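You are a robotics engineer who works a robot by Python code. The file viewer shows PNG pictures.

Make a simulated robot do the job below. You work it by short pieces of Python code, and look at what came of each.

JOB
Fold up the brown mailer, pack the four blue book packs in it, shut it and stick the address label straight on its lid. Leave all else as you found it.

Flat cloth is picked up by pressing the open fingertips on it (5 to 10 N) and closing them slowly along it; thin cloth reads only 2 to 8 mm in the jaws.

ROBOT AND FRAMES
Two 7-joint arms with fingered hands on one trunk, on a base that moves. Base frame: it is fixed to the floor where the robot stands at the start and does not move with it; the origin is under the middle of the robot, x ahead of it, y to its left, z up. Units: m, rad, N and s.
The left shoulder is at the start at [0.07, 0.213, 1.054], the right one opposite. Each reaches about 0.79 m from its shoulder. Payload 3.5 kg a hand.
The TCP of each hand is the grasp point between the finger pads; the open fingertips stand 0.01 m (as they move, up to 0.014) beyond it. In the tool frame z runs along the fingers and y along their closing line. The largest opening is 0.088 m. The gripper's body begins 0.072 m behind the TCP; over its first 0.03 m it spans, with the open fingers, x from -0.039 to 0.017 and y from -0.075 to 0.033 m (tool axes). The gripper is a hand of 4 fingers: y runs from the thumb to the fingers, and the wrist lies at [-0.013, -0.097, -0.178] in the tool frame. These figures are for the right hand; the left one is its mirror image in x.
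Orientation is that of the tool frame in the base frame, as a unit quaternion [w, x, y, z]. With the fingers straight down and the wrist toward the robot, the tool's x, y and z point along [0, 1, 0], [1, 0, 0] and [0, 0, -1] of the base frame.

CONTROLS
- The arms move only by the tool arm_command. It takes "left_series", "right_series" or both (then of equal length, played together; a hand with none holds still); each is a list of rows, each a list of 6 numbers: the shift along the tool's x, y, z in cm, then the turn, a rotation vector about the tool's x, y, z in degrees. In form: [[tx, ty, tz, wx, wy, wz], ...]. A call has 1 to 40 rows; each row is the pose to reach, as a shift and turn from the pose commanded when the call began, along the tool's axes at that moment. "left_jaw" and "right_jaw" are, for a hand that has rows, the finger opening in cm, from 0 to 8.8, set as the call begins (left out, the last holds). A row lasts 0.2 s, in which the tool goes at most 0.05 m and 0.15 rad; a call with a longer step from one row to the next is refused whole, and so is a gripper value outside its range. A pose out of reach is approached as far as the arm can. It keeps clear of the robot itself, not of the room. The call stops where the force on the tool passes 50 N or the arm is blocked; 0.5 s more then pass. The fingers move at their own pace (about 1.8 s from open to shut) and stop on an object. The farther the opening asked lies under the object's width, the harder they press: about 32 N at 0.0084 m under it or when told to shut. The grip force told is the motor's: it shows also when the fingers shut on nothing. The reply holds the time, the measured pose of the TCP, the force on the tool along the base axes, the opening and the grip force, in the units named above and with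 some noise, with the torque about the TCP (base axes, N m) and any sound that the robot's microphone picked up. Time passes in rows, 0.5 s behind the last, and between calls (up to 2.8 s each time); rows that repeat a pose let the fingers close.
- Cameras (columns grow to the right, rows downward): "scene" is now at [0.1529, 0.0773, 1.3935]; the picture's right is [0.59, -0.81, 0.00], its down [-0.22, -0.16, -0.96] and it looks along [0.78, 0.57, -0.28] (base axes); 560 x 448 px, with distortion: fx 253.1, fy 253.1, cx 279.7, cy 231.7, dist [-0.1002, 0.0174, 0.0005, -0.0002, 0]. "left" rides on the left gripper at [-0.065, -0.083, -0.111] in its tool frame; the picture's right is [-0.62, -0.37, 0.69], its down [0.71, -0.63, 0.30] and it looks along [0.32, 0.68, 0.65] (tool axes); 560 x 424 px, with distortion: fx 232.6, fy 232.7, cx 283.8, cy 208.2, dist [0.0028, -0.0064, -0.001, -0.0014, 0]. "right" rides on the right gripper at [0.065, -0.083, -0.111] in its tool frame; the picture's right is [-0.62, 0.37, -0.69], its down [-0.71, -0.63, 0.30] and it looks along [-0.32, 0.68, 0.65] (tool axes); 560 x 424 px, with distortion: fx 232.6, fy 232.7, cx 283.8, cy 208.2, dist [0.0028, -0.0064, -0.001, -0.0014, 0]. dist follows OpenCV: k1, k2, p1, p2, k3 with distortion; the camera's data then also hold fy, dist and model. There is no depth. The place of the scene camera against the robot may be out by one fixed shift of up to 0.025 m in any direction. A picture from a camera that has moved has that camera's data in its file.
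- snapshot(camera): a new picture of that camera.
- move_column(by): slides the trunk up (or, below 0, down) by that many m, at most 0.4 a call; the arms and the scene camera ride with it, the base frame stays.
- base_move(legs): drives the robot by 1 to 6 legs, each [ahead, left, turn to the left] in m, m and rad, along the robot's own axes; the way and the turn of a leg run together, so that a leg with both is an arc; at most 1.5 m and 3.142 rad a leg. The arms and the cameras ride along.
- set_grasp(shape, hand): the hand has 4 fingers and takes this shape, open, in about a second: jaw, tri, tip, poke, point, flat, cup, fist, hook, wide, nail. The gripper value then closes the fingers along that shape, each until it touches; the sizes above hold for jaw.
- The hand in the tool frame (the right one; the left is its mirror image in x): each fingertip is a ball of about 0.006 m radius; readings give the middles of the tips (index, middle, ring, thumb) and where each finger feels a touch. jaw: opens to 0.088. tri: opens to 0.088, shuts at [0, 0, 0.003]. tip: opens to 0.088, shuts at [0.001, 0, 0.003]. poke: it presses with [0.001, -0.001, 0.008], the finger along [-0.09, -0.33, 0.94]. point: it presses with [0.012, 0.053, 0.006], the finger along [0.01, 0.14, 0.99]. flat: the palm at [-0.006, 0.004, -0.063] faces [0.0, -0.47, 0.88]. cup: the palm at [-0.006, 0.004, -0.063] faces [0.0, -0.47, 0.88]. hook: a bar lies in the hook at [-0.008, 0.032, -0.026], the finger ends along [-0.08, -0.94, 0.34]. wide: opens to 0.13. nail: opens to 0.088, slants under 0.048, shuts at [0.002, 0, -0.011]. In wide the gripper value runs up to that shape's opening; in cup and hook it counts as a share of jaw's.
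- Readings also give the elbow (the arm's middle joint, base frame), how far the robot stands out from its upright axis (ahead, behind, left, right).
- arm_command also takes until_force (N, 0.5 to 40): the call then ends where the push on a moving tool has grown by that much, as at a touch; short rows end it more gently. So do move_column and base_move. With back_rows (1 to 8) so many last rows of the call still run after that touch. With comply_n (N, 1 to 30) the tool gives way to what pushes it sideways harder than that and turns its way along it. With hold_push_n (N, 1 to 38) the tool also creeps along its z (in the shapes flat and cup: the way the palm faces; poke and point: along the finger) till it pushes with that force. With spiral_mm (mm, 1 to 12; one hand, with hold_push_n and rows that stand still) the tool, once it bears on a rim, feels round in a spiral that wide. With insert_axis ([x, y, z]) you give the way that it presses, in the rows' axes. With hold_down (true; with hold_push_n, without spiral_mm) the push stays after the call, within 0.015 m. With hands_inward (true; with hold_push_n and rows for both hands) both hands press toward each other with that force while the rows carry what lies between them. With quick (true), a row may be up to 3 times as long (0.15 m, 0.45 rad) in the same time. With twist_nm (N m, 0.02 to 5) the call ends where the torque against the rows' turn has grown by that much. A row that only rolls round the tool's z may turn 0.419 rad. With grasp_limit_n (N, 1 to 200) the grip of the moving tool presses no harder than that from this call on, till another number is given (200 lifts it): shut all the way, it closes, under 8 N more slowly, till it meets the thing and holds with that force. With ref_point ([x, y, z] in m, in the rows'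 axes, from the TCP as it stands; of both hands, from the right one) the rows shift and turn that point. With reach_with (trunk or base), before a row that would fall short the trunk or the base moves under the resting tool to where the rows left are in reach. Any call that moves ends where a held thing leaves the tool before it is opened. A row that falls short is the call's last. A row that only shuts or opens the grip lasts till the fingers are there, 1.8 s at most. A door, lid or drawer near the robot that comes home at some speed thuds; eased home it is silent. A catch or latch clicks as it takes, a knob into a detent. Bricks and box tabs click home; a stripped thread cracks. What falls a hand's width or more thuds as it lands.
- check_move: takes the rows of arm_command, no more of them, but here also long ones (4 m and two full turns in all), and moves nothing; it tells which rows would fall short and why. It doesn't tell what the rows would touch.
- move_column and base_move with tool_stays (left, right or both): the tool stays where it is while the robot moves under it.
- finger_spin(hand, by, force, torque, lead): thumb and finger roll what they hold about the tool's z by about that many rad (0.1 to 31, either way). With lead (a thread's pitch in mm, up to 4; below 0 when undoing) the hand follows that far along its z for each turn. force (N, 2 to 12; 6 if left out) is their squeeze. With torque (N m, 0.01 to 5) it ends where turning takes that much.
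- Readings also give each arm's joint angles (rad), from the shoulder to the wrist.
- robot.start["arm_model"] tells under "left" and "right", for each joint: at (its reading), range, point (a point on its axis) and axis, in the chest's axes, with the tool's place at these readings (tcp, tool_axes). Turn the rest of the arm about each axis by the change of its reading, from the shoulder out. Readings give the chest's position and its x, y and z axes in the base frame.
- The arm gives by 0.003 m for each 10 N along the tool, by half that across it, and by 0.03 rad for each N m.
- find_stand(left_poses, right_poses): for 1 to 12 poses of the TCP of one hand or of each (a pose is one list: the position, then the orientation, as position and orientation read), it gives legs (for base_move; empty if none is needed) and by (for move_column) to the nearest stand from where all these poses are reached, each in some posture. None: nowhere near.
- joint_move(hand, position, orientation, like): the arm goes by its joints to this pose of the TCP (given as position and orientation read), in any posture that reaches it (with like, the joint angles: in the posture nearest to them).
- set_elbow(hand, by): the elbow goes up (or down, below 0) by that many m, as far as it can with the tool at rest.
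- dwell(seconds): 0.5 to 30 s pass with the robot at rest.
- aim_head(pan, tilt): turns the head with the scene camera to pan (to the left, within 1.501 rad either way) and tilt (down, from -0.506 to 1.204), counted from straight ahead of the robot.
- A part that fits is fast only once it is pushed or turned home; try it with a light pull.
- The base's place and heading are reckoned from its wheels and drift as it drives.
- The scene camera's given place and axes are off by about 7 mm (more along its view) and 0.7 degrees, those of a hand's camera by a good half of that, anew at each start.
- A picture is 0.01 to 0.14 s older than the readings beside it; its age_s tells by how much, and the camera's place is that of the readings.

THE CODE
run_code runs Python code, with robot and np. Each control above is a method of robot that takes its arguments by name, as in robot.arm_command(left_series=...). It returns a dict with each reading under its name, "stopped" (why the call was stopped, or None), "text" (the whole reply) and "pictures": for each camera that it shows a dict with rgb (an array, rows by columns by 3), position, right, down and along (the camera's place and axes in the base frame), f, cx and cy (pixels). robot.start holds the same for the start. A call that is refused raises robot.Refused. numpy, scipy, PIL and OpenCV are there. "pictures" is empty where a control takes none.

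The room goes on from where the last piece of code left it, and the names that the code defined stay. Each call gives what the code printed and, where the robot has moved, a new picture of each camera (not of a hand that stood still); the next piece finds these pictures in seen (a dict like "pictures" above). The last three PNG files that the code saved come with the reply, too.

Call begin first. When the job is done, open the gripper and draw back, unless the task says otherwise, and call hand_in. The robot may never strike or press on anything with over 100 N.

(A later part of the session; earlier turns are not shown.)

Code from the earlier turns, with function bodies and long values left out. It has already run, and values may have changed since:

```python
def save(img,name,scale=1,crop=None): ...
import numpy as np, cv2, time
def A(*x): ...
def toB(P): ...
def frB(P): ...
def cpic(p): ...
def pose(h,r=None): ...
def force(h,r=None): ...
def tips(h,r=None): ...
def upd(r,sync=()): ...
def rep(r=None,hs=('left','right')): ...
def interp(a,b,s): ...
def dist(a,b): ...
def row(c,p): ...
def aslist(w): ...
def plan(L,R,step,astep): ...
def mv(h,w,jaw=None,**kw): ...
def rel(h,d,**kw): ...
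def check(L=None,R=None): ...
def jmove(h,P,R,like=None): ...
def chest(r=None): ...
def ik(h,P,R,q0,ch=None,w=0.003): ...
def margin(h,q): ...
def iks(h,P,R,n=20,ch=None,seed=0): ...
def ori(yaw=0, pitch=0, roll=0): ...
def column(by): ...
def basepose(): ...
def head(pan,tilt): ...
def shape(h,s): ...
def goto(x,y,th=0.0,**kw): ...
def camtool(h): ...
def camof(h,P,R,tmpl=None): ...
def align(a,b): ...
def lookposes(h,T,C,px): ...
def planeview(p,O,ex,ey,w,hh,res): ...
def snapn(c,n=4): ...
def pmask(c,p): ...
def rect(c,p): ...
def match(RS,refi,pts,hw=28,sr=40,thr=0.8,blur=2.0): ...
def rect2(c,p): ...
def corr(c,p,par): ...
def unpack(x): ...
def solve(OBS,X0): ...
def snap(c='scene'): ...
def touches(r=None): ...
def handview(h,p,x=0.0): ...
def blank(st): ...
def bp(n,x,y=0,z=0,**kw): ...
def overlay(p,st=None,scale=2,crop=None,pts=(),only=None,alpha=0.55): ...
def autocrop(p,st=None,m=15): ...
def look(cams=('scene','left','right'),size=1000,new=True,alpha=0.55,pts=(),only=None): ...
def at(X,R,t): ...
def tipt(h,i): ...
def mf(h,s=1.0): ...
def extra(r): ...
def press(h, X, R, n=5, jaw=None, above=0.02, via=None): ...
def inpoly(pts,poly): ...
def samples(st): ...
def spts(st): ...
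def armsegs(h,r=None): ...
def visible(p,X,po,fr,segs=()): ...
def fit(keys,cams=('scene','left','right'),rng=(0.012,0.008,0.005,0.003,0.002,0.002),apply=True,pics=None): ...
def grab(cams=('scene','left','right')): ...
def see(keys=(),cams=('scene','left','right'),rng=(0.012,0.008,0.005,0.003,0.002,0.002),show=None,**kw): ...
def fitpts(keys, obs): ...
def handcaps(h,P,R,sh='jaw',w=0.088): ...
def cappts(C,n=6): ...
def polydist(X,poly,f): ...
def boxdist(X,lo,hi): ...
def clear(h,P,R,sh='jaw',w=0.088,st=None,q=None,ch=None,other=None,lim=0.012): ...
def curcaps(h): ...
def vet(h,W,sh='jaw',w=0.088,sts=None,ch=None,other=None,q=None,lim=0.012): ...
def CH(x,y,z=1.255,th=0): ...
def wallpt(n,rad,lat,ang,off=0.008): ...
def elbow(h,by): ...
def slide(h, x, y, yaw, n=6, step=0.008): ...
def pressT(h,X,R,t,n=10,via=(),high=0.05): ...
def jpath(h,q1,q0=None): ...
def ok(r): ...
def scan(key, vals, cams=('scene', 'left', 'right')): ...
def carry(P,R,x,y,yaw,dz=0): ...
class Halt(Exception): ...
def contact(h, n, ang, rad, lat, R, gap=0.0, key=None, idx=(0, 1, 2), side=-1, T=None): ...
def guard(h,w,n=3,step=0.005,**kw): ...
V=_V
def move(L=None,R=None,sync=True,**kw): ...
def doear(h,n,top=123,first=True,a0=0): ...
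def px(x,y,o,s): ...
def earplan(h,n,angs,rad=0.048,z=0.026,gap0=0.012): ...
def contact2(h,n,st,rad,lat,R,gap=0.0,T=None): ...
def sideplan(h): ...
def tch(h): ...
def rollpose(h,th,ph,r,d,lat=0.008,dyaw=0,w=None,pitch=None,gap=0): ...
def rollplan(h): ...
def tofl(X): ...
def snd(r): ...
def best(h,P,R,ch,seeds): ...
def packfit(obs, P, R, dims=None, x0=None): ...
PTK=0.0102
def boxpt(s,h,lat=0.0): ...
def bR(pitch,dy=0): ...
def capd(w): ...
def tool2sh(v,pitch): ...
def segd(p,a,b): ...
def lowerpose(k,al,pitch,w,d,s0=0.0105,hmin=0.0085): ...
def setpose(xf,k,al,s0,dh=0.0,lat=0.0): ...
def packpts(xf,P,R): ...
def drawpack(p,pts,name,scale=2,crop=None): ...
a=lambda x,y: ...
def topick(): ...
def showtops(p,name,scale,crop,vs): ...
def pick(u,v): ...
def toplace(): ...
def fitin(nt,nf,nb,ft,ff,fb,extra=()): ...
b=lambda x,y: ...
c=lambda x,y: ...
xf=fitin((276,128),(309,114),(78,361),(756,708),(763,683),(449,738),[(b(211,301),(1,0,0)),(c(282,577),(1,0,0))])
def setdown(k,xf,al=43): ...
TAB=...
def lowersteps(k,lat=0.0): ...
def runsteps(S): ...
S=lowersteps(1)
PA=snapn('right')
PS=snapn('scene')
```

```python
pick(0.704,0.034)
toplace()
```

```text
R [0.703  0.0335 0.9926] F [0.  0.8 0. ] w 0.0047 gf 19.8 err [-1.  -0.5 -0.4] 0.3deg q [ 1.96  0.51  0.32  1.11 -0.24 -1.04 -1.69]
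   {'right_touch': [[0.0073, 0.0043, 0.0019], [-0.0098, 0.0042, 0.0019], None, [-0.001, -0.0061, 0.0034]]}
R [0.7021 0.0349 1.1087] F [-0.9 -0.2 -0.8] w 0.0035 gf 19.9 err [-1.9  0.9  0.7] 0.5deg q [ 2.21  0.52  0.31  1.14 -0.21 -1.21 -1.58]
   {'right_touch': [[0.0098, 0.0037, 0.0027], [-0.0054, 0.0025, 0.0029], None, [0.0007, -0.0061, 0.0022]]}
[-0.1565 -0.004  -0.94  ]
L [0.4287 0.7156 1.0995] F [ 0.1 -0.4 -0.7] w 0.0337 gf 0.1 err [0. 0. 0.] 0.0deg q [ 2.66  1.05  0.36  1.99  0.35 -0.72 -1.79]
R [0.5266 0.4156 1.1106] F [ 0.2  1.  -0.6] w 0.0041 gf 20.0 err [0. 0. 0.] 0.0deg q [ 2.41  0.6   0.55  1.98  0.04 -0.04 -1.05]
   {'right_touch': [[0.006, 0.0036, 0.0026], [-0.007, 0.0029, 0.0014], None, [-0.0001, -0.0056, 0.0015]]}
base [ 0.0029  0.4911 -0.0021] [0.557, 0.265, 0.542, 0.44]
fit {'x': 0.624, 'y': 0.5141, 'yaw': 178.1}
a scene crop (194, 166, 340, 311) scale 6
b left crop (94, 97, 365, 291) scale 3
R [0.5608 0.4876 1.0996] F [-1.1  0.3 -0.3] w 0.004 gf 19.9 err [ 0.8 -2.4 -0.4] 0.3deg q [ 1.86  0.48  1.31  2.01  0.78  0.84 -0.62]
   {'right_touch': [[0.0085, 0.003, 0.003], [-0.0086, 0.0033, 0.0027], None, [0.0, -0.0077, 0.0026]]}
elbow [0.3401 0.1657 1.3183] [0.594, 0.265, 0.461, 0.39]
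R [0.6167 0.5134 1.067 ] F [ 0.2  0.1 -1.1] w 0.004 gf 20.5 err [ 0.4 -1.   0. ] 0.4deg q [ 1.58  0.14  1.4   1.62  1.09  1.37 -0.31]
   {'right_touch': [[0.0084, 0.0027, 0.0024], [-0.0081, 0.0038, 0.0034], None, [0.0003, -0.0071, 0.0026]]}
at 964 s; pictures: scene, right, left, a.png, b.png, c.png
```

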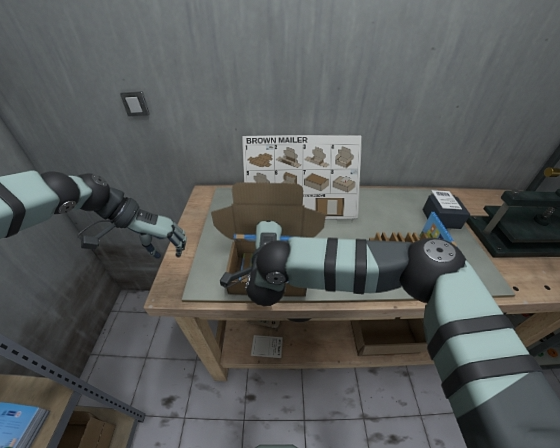

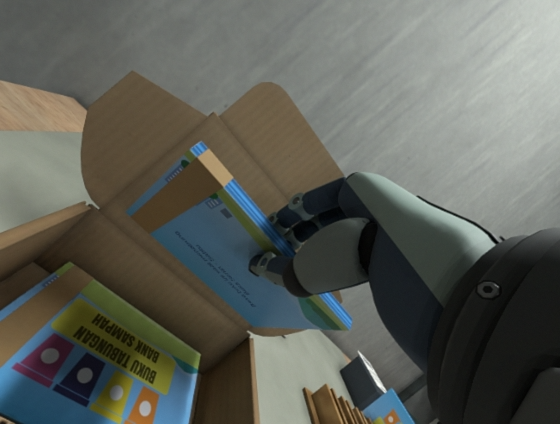

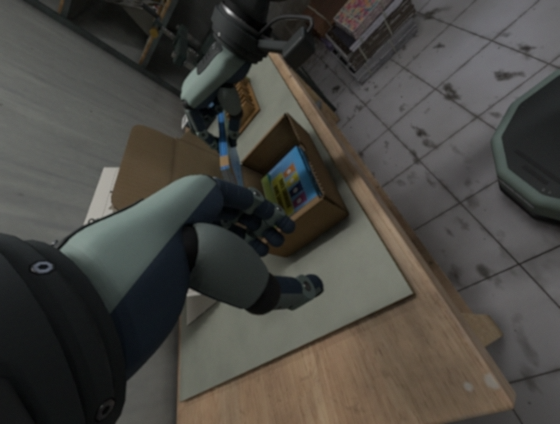

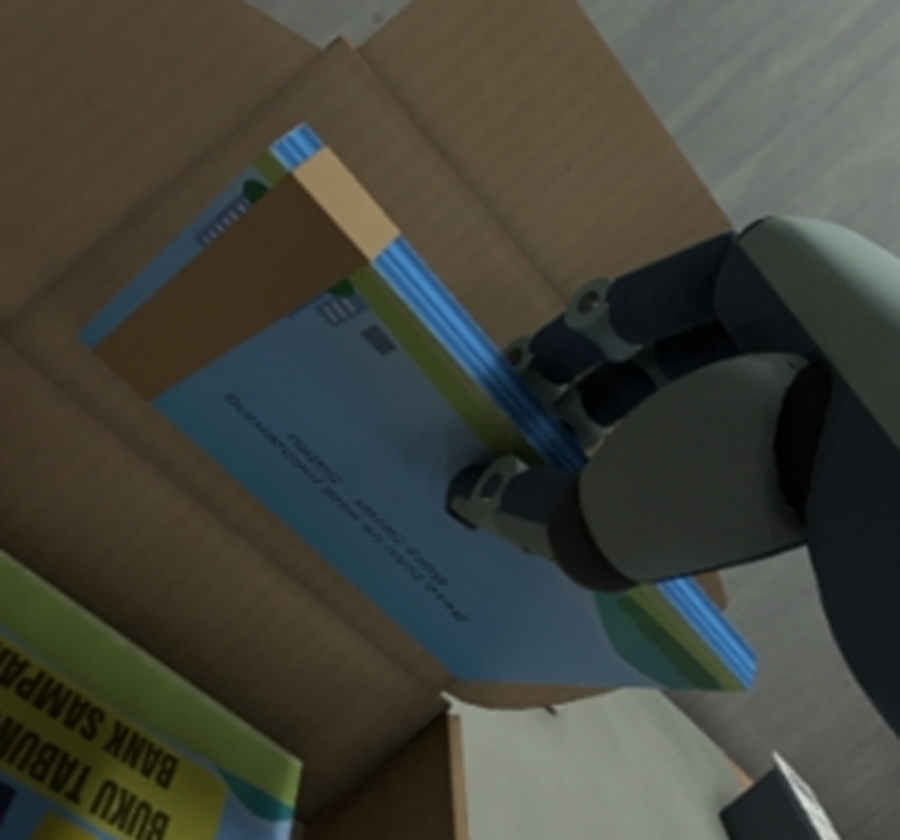

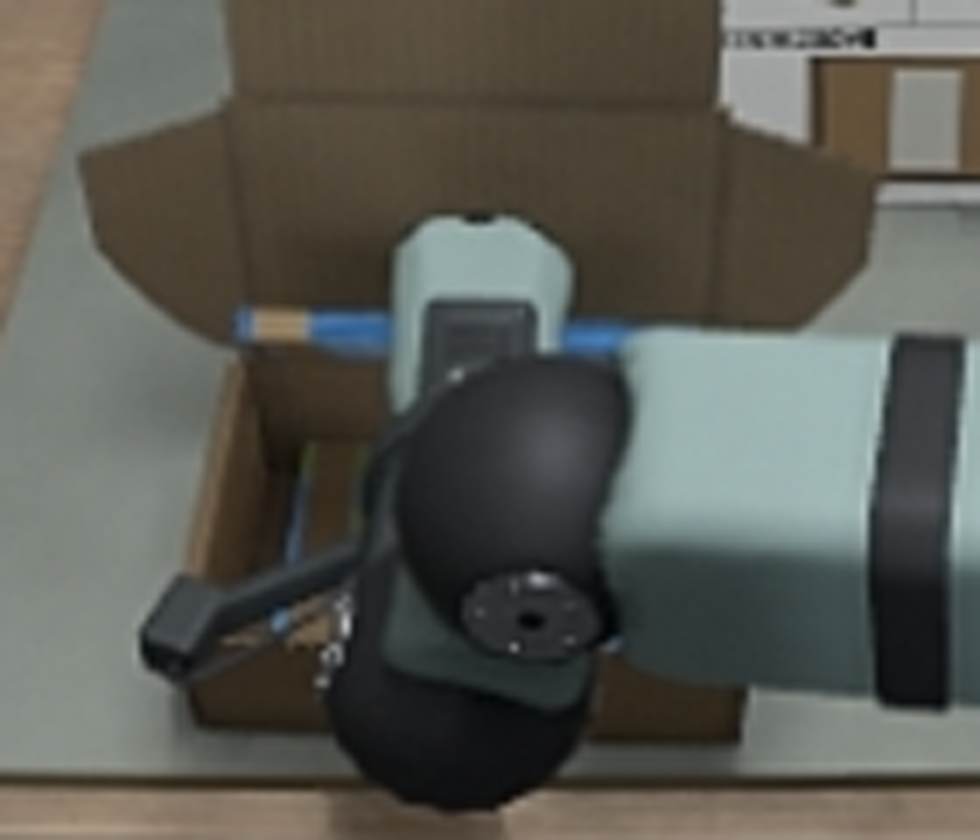

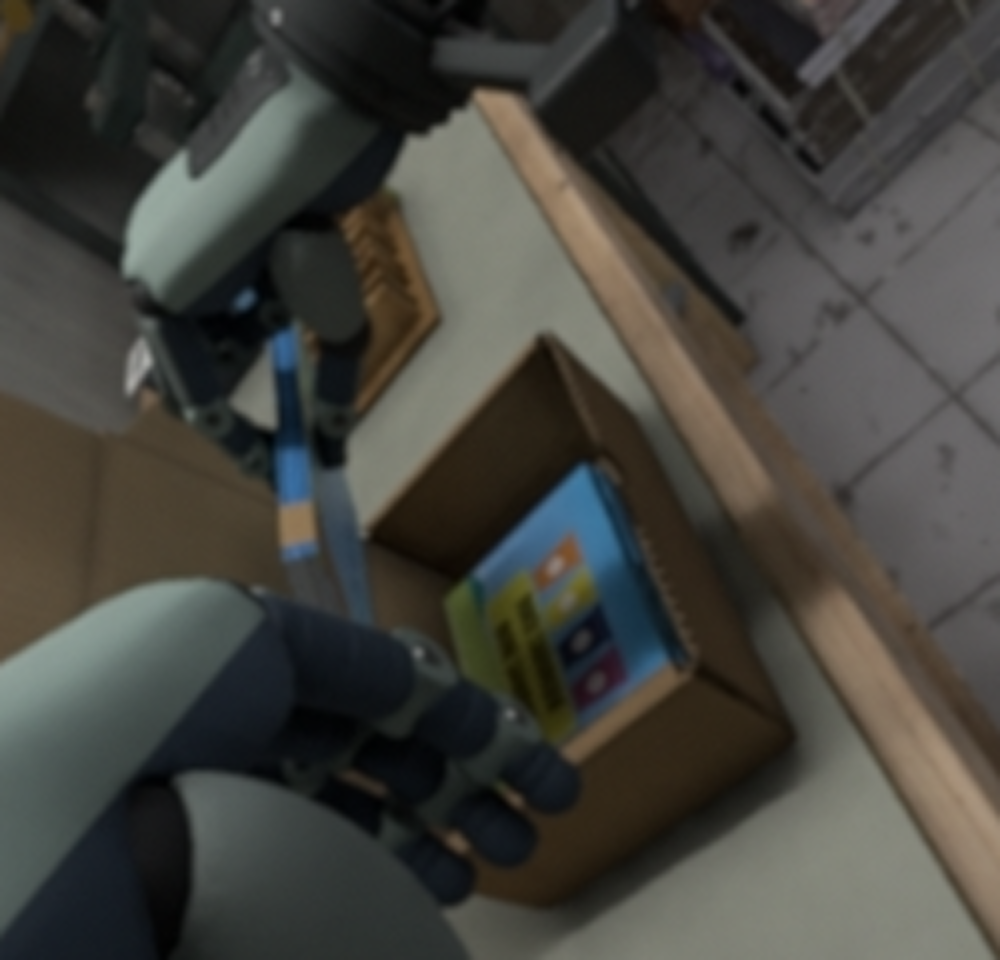

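```python
xf=fitin((270,148),(304,123),(77,337),(750,689),(757,661),(455,680),[(b(238,325),(1,0,0)),(c(298,555),(1,0,0))])
setdown(2,xf,al=44)
```

```text
pos [ -1.5  -3.6 -17.1] rot [1.2 1.1 1.5] dims [157. 110.] res [-0.3 -0.2  1.  -0.1 -0.2 -0.5 -0.8  1.7 -0.8 -2.3  1.8  1.1 -0.1  0.2  1.2 -0. ]
R [0.6161 0.5139 1.0678] F [ 0.5  0.2 -0.8] w 0.0053 gf 20.1 err [-0.3 -0.5  0.8] 0.2deg q [ 1.44  0.29  1.42  1.72  0.12  1.46 -1.3 ]
   {'right_touch': [[0.004, 0.0057, 0.0031], [-0.008, 0.0022, 0.0021], None, [0.0014, -0.0061, 0.002]]}
elbow [0.3627 0.2246 1.2001] [0.631, 0.265, 0.461, 0.326]
STOPPED: stopped in row 10 (right hand): the force on the tool changed by as much as was asked; the commanded pose now lies on the row's line, as far along as the tool got
R [0.6235 0.5133 0.9879] F [-0.8 -0.7 -1.1] w 0.0047 gf 20.1 err [0. 0. 0.] 0.0deg q [ 1.5   0.13  1.    1.55 -0.03  1.43 -1.07]
   {'right_touch': [[0.0077, 0.0043, 0.0027], [-0.01, 0.0023, 0.0023], None, [0.0003, -0.0067, 0.0032]]}
[ 0.0376  0.1039 -0.27  ]
[[-0.0568 -0.0776  0.0213]
 [-0.0566  0.0814  0.0213]]
at 974 s; pictures: scene, right, a.png, b.png, c.png
```

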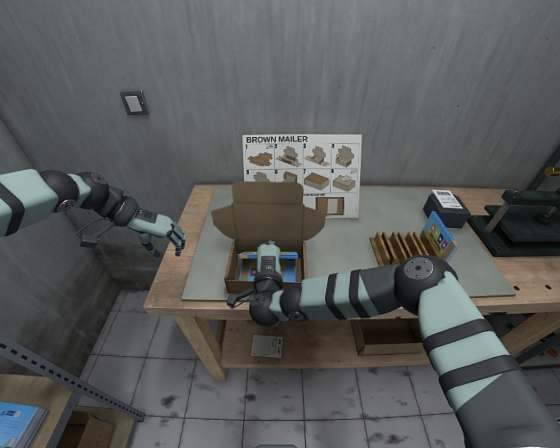

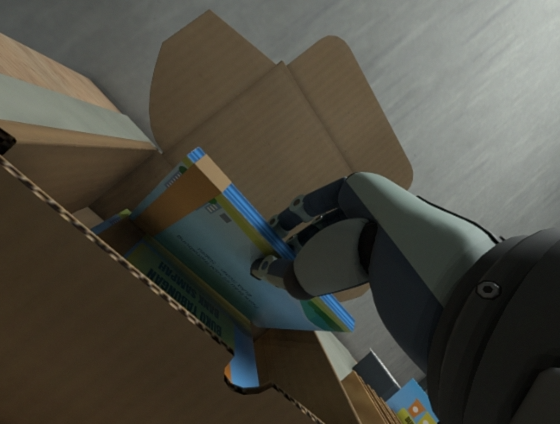

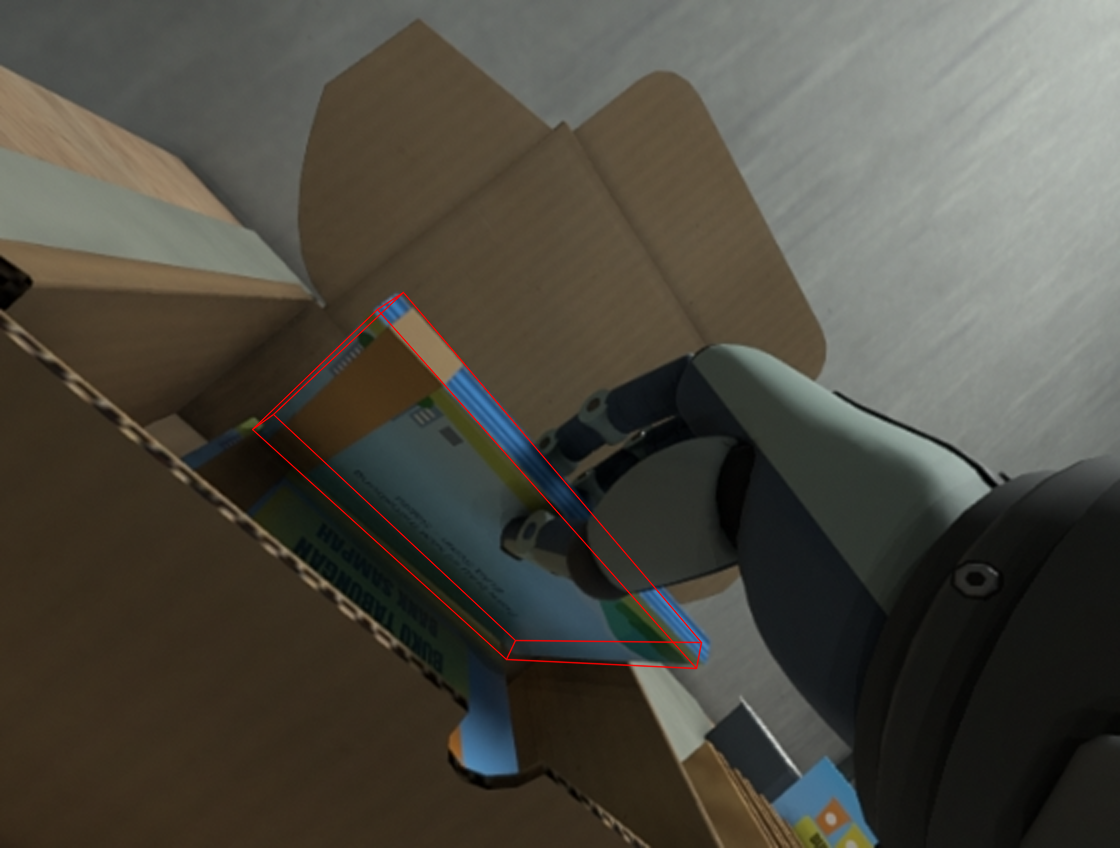

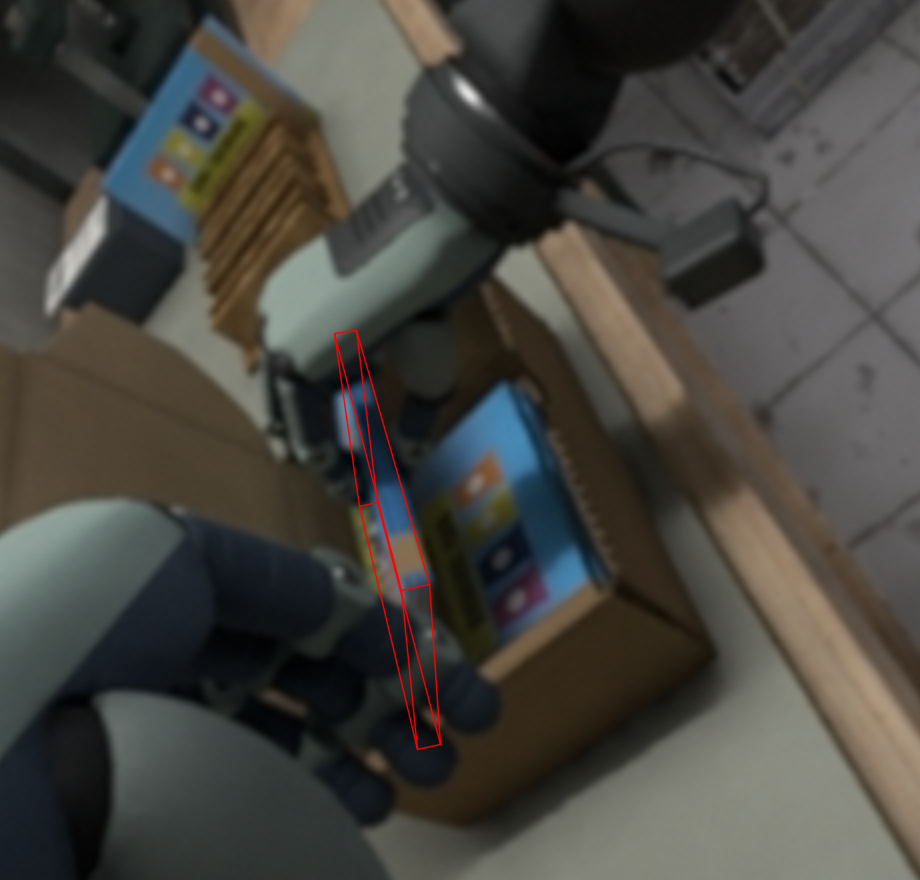

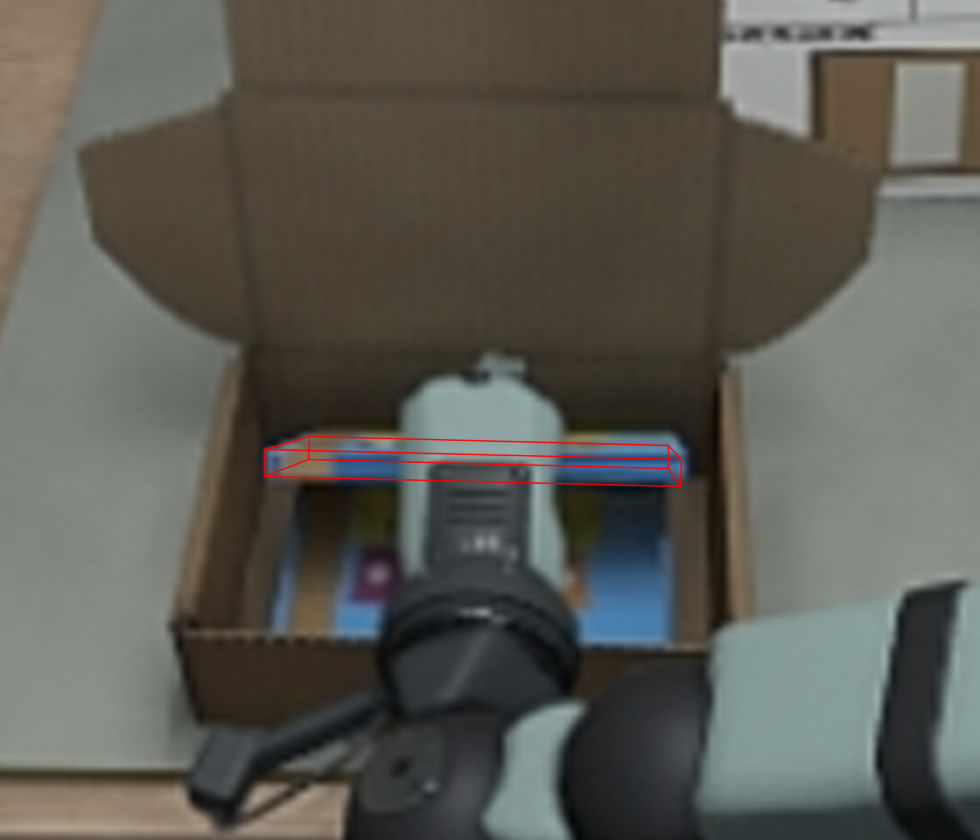

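```python
runsteps(lowersteps(2))
grab(); save(V['right']['rgb'],'d.png',2)
topick()
r=mv('right',(A(0.66,0.0,1.11),ori(90,0)),jaw=3.4,step=0.03,hold=1)
elbow('right',0.08)
PA=snapn('right')
showtops(PA,'a.png',3,(60,200,400,424),(-0.019,))
```

```text
al 46 w 0.009 F [ 0.4 -0.6  0.4] touch [None, None, None, [-0.0019, -0.0093, 0.0033]] [] 
al 48 w 0.023 F [-0.  -1.2 -0.1] touch [None, None, None, [-0.0001, -0.0143, 0.0008]] [] 
al 50 w 0.028 F [ 0.1  1.1 -1.1] touch [None, None, None, [0.0012, -0.0154, 0.0006]] [] 
al 52 w 0.032 F [ 0.1 -0.4  1. ] touch [None, None, None, [-0.0001, -0.0224, -0.014]] [] 
al 54 w 0.037 F [-0.3  0.3 -1.1] touch [None, None, None, [-0.0007, -0.0251, -0.0146]] [] 
al 56 w 0.041 F [ 0.4 -0.2 -0.5] touch [None, None, None, [0.0007, -0.0263, -0.0148]] [] 
al 58 w 0.048 F [ 0.3 -0.8 -1.3] touch [None, None, None, [0.0008, -0.0304, -0.0139]] [] 
al 61 w 0.053 F [ 0.2  0.8 -0.3] touch [None, None, None, [-0.0004, -0.0308, -0.014]] [] 
al 63 w 0.058 F [ 0.5 -0.8 -0.2] touch [None, None, None, [0.0, -0.0328, -0.0138]] [] 
al 65 w 0.062 F [-1.1 -0.2 -0.1] touch [None, None, None, [0.0003, -0.0351, -0.0143]] [] 
al 68 w 0.068 F [-0.5  0.4  0.6] touch [None, None, None, [-0.0002, -0.0362, -0.0111]] [] 
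al 70 w 0.072 F [-1.2  0.3  0. ] touch [None, None, None, [0.0013, -0.0387, -0.0096]] [] 
al 72 w 0.078 F [-1.4 -1.  -0.5] touch [None, None, None, [0.0011, -0.0396, -0.0079]] [] 
al 75 w 0.080 F [-1.1 -0.3 -0.6] touch [None, None, None, [-0.0001, -0.0401, -0.0092]] [] 
al 77 w 0.078 F [-1.2 -0.3  0.8] touch [None, None, None, [-0.0004, -0.0453, 0.005]] [] 
al 80 w 0.077 F [-0.4  0.2  1.1] touch [None, None, None, [0.0012, -0.042, 0.0044]] [] 
al 83 w 0.076 F [-0.7 -0.8  1.7] touch [None, None, None, [0.001, -0.0406, 0.004]] [] 
L [0.4311 0.7092 1.0983] F [-0.8 -0.2 -0.1] w 0.0337 gf 0.0 err [ 1.1 -0.8 -1.7] 0.4deg q [ 2.65  1.02  0.34  2.    0.3  -0.72 -1.78]
R [0.5224 0.4112 1.1097] F [-0.3  0.3  0.6] w 0.034 gf 0.0 err [ 2.4  1.2 -0.3] 0.3deg q [ 1.36  0.77  2.17  1.8   1.19 -0.   -1.63]
L [0.5631 0.4963 1.099 ] F [ 0.4 -0.2 -0.3] w 0.0337 gf 0.0 err [0. 0. 0.] 0.0deg q [ 2.65  1.03  0.34  2.    0.3  -0.72 -1.78]
R [0.6534 0.2001 1.1086] F [ 0.3 -0.4  0.2] w 0.034 gf 0.0 err [0. 0. 0.] 0.0deg q [ 1.36  0.77  2.17  1.81  1.19 -0.   -1.63]
base [ 0.1369  0.2859 -0.0041] [0.556, 0.265, 0.538, 0.477]
R [ 0.66   -0.0004  1.1112] F [-0.3  0.3 -0.6] w 0.034 gf 0.1 err [ 0.  -0.4  1.2] 0.3deg q [ 2.06  0.75  1.05  1.12  1.26 -1.   -2.65]
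R [0.6598 0.     1.1114] F [-0.3  1.   0.4] w 0.034 gf 0.0 err [-0.2  0.   1.4] 0.3deg q [ 2.38  0.65  0.27  1.37  0.04 -1.16 -1.82]
   {'right hand out of reach, approached as far as the arm can': 'row 1'}
elbow [ 0.3936 -0.1027  1.3961] [0.579, 0.265, 0.538, 0.455]
at 999 s; pictures: scene, right, left, d.png, c.png, a.png
```

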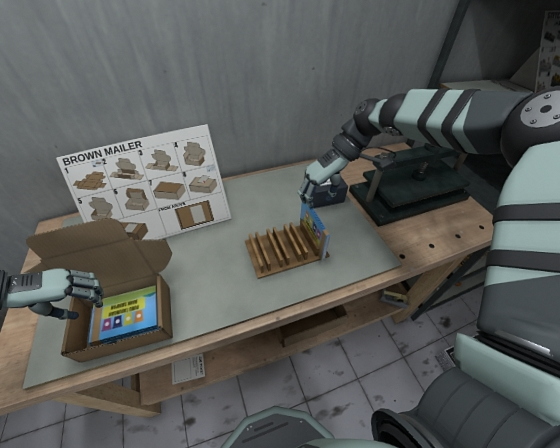

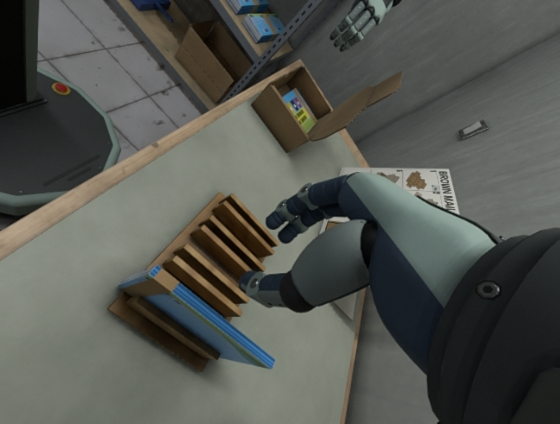

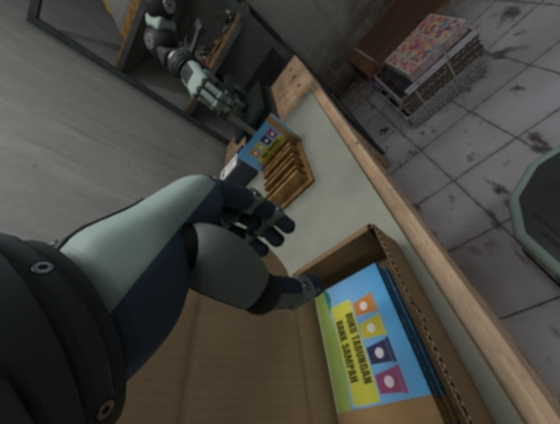

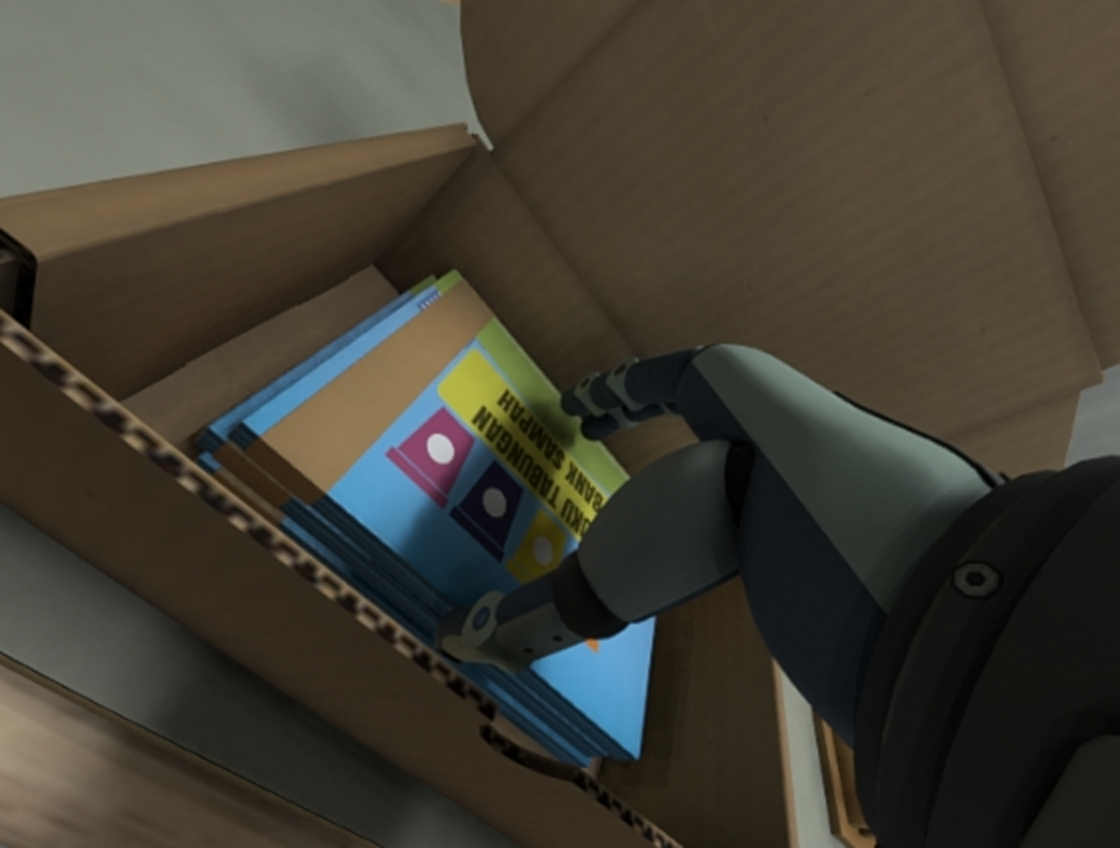

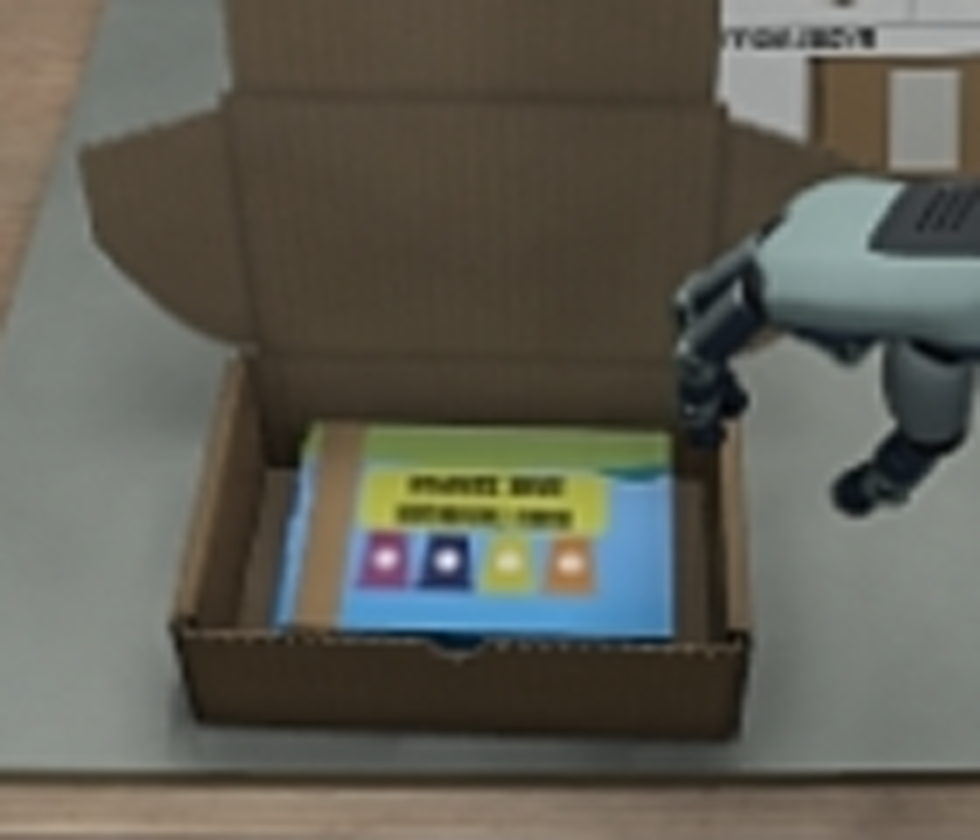

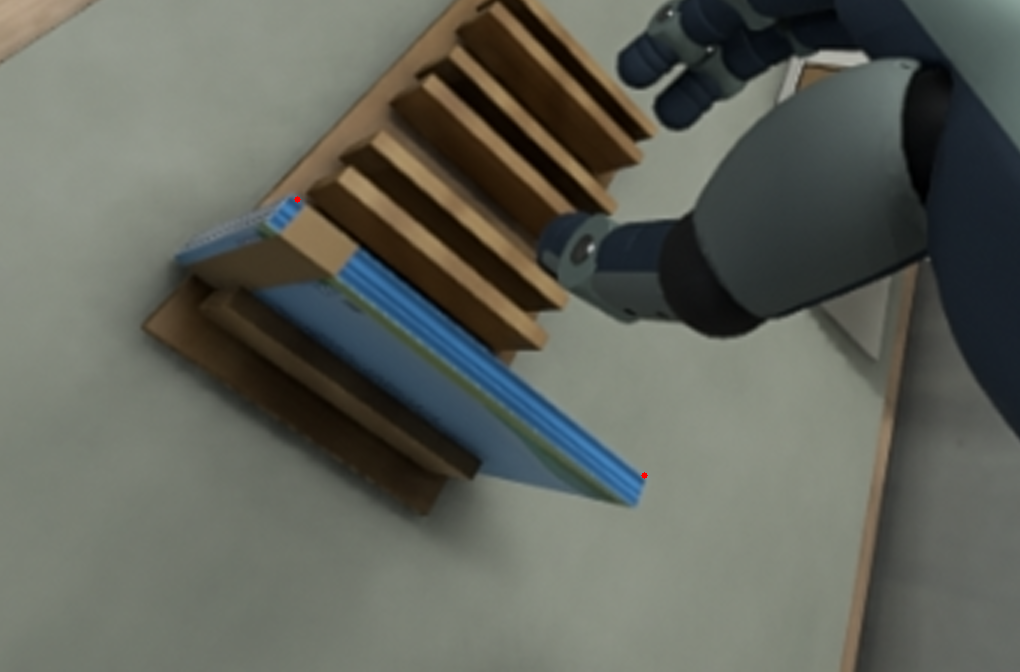

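```python
pick(0.7035,-0.024)
toplace()
```

```text
R [ 0.7037 -0.0254  0.9918] F [-0.5  0.1  0.7] w 0.0064 gf 20.1 err [ 0.2 -1.4 -1.2] 0.5deg q [ 1.91  0.62  0.38  1.   -0.1  -1.17 -1.87]
   {'right_touch': [[0.007, 0.0037, 0.0028], [-0.0074, 0.0032, 0.0034], None, [-0.0002, -0.0066, 0.0025]]}
R [ 0.7049 -0.0246  1.1085] F [ 0.7 -0.1  0.1] w 0.0049 gf 20.0 err [ 1.4 -0.6  0.5] 0.5deg q [ 2.17  0.6   0.34  1.02 -0.06 -1.33 -1.77]
   {'right_touch': [[0.0058, 0.005, 0.0025], [-0.0087, 0.0037, 0.0032], None, [-0.001, -0.007, 0.0023]]}
[-0.0241  0.0665 -0.9   ]
L [0.4261 0.7086 1.0997] F [0.8 0.1 0.5] w 0.0337 gf 0.0 err [0. 0. 0.] 0.0deg q [ 2.65  1.03  0.35  2.    0.3  -0.72 -1.78]
R [0.5248 0.4096 1.1099] F [ 0.8  0.4 -1.4] w 0.005 gf 19.9 err [0. 0. 0.] 0.0deg q [ 2.35  0.67  0.66  1.98  0.15 -0.04 -1.09]
   {'right_touch': [[0.0051, 0.0046, 0.0035], [-0.0102, 0.004, 0.0033], None, [-0.0018, -0.0055, 0.002]]}
base [-0.0006  0.4939  0.0019] [0.56, 0.265, 0.539, 0.458]
fit {'x': 0.6247, 'y': 0.5133, 'yaw': 177.8}
a scene crop (195, 165, 341, 309) scale 6
b left crop (92, 96, 364, 292) scale 3
R [0.5606 0.4892 1.1008] F [ 0.5 -0.  -0.9] w 0.0037 gf 19.5 err [ 0.6 -0.8  0.8] 0.2deg q [ 1.84  0.49  1.35  2.    0.81  0.84 -0.64]
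   {'right_touch': [[0.0084, 0.0032, 0.0029], [-0.0059, 0.0028, 0.0034], None, [0.0004, -0.0069, 0.0018]]}
elbow [0.3381 0.1663 1.3116] [0.598, 0.265, 0.456, 0.388]
R [0.6172 0.5116 1.0672] F [ 0.3 -0.1 -0.7] w 0.0036 gf 20.1 err [ 0.2 -2.   0.2] 0.3deg q [ 1.58  0.15  1.41  1.61  1.04  1.37 -0.38]
   {'right_touch': [[0.0068, 0.0028, 0.0032], [-0.0122, 0.0036, 0.003], None, [-0.0033, -0.0067, 0.0028]]}
at 1024 s; pictures: scene, right, left, a.png, b.png, c.png
```

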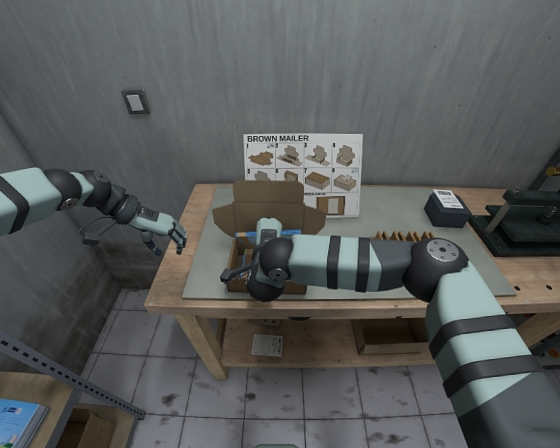

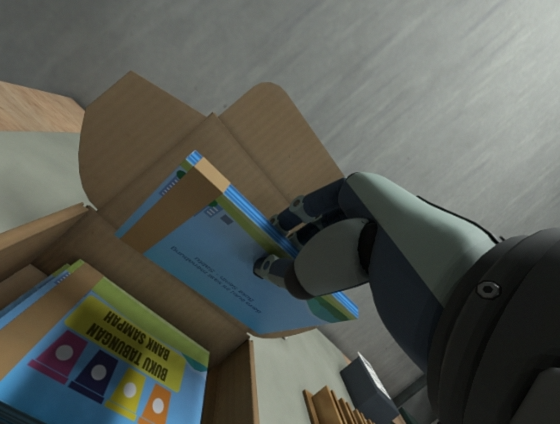

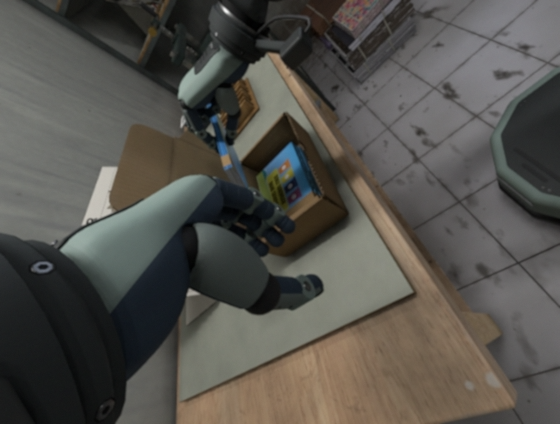

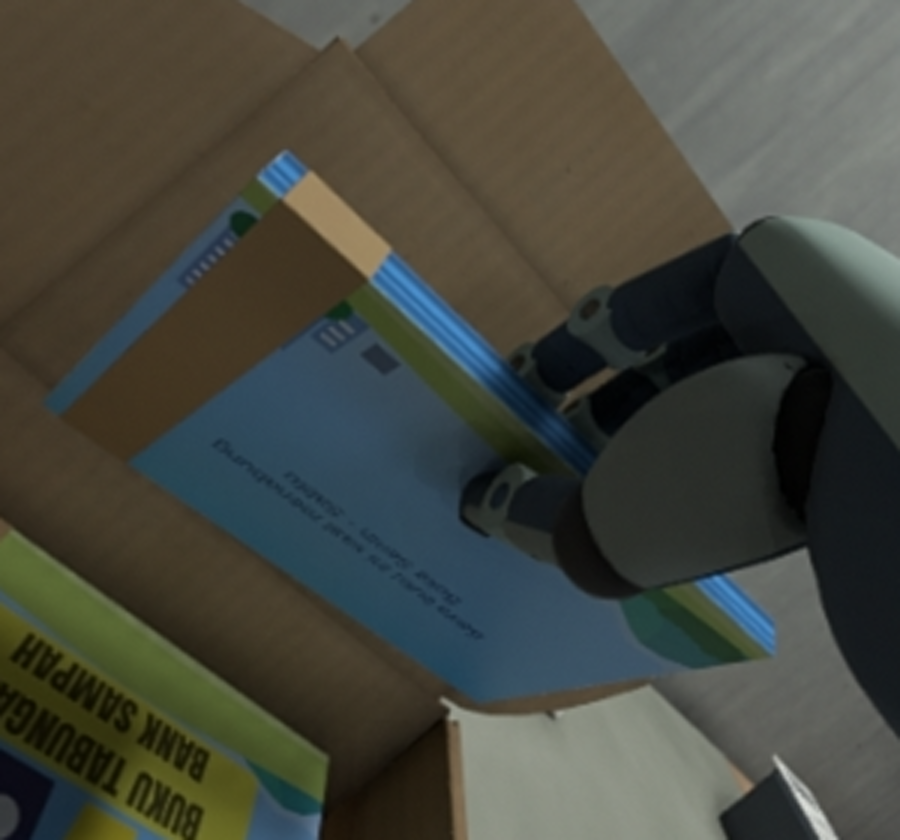

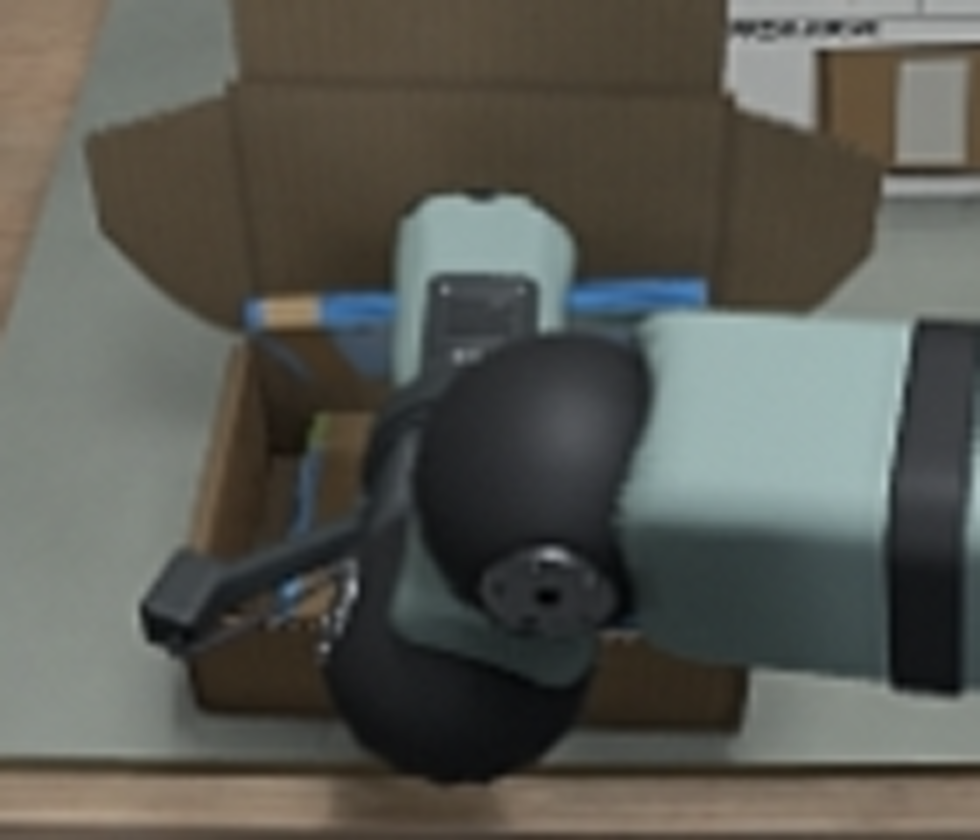

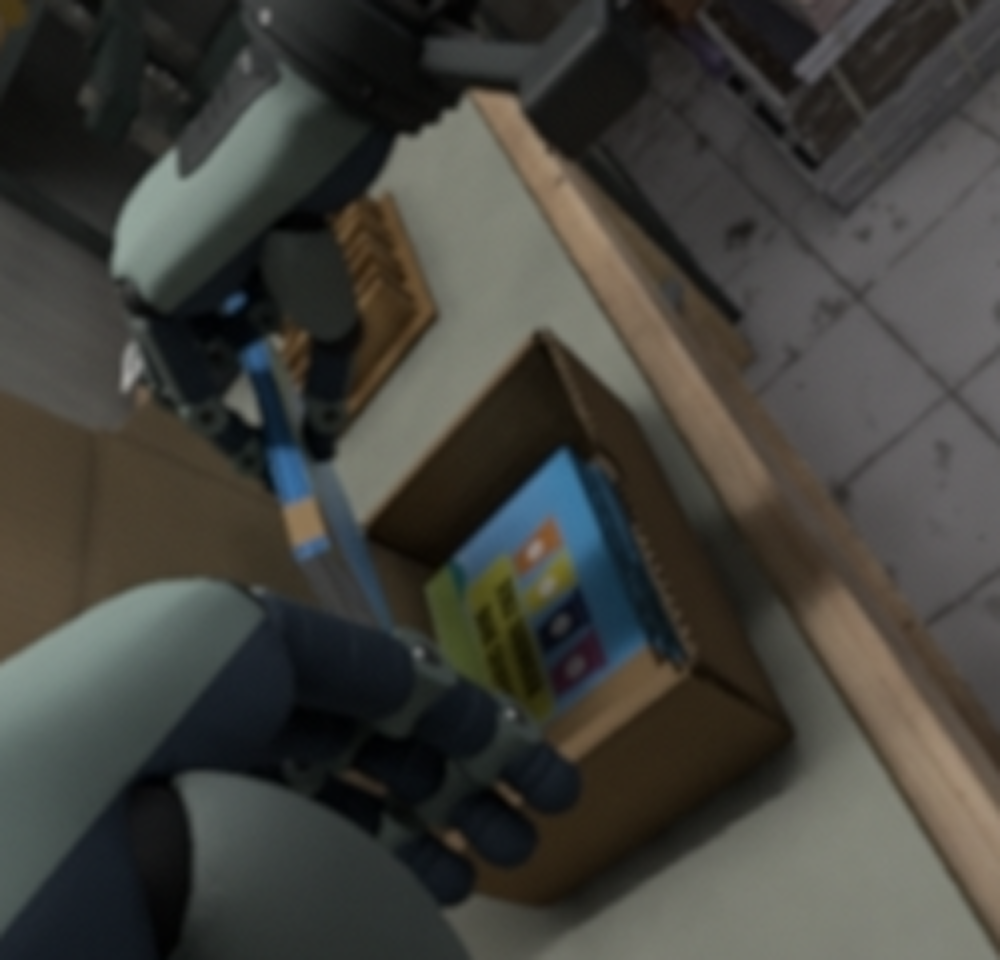

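```python
xf=fitin((256,175),(286,149),(45,402),(774,655),(775,624),(477,701),[(b(248,314),(1,0,0)),(b(706,293),(-1,0,0)),(c(314,555),(1,0,0))])
xf[0]-=0.001
setdown(3,xf,al=44)
```

```text
pos [ -1.6  -0.1 -18.3] rot [ 8.  -1.1 -3.9] dims [157. 110.] res [-0.1  0.4  0.6 -0.1 -0.5 -0.5 -0.1  1.2 -0.5 -1.4  1.2  0.3 -0.5  0.6 -0.8  0.8 -0.2  0.3]
R [0.6171 0.5122 1.0674] F [ 0.5 -0.7 -1.6] w 0.0048 gf 19.8 err [ 0.  -1.4  0.4] 0.2deg q [ 1.43  0.28  1.43  1.7   0.08  1.45 -1.34]
   {'right_touch': [[0.0087, 0.0031, 0.0029], [-0.0099, 0.0025, 0.0028], None, [-0.0009, -0.0067, 0.0023]]}
elbow [0.3595 0.2237 1.1947] [0.637, 0.265, 0.457, 0.326]
STOPPED: stopped in row 9 (right hand): the force on the tool changed by as much as was asked; the commanded pose now lies on the row's line, as far along as the tool got
R [0.6238 0.5158 0.9997] F [ 0.  -0.2  0. ] w 0.0034 gf 20.1 err [0. 0. 0.] 0.0deg q [ 1.53  0.06  0.89  1.51 -0.13  1.53 -0.95]
   {'right_touch': [[0.0061, 0.002, 0.002], [-0.0055, 0.0042, 0.0025], None, [-0.0034, -0.0066, 0.0019]]}
[ 0.0762 -0.3559 -0.51  ]
[[-0.0574 -0.0777  0.0329]
 [-0.0567  0.0813  0.0333]]
at 1033 s; pictures: scene, right, a.png, b.png, c.png
```

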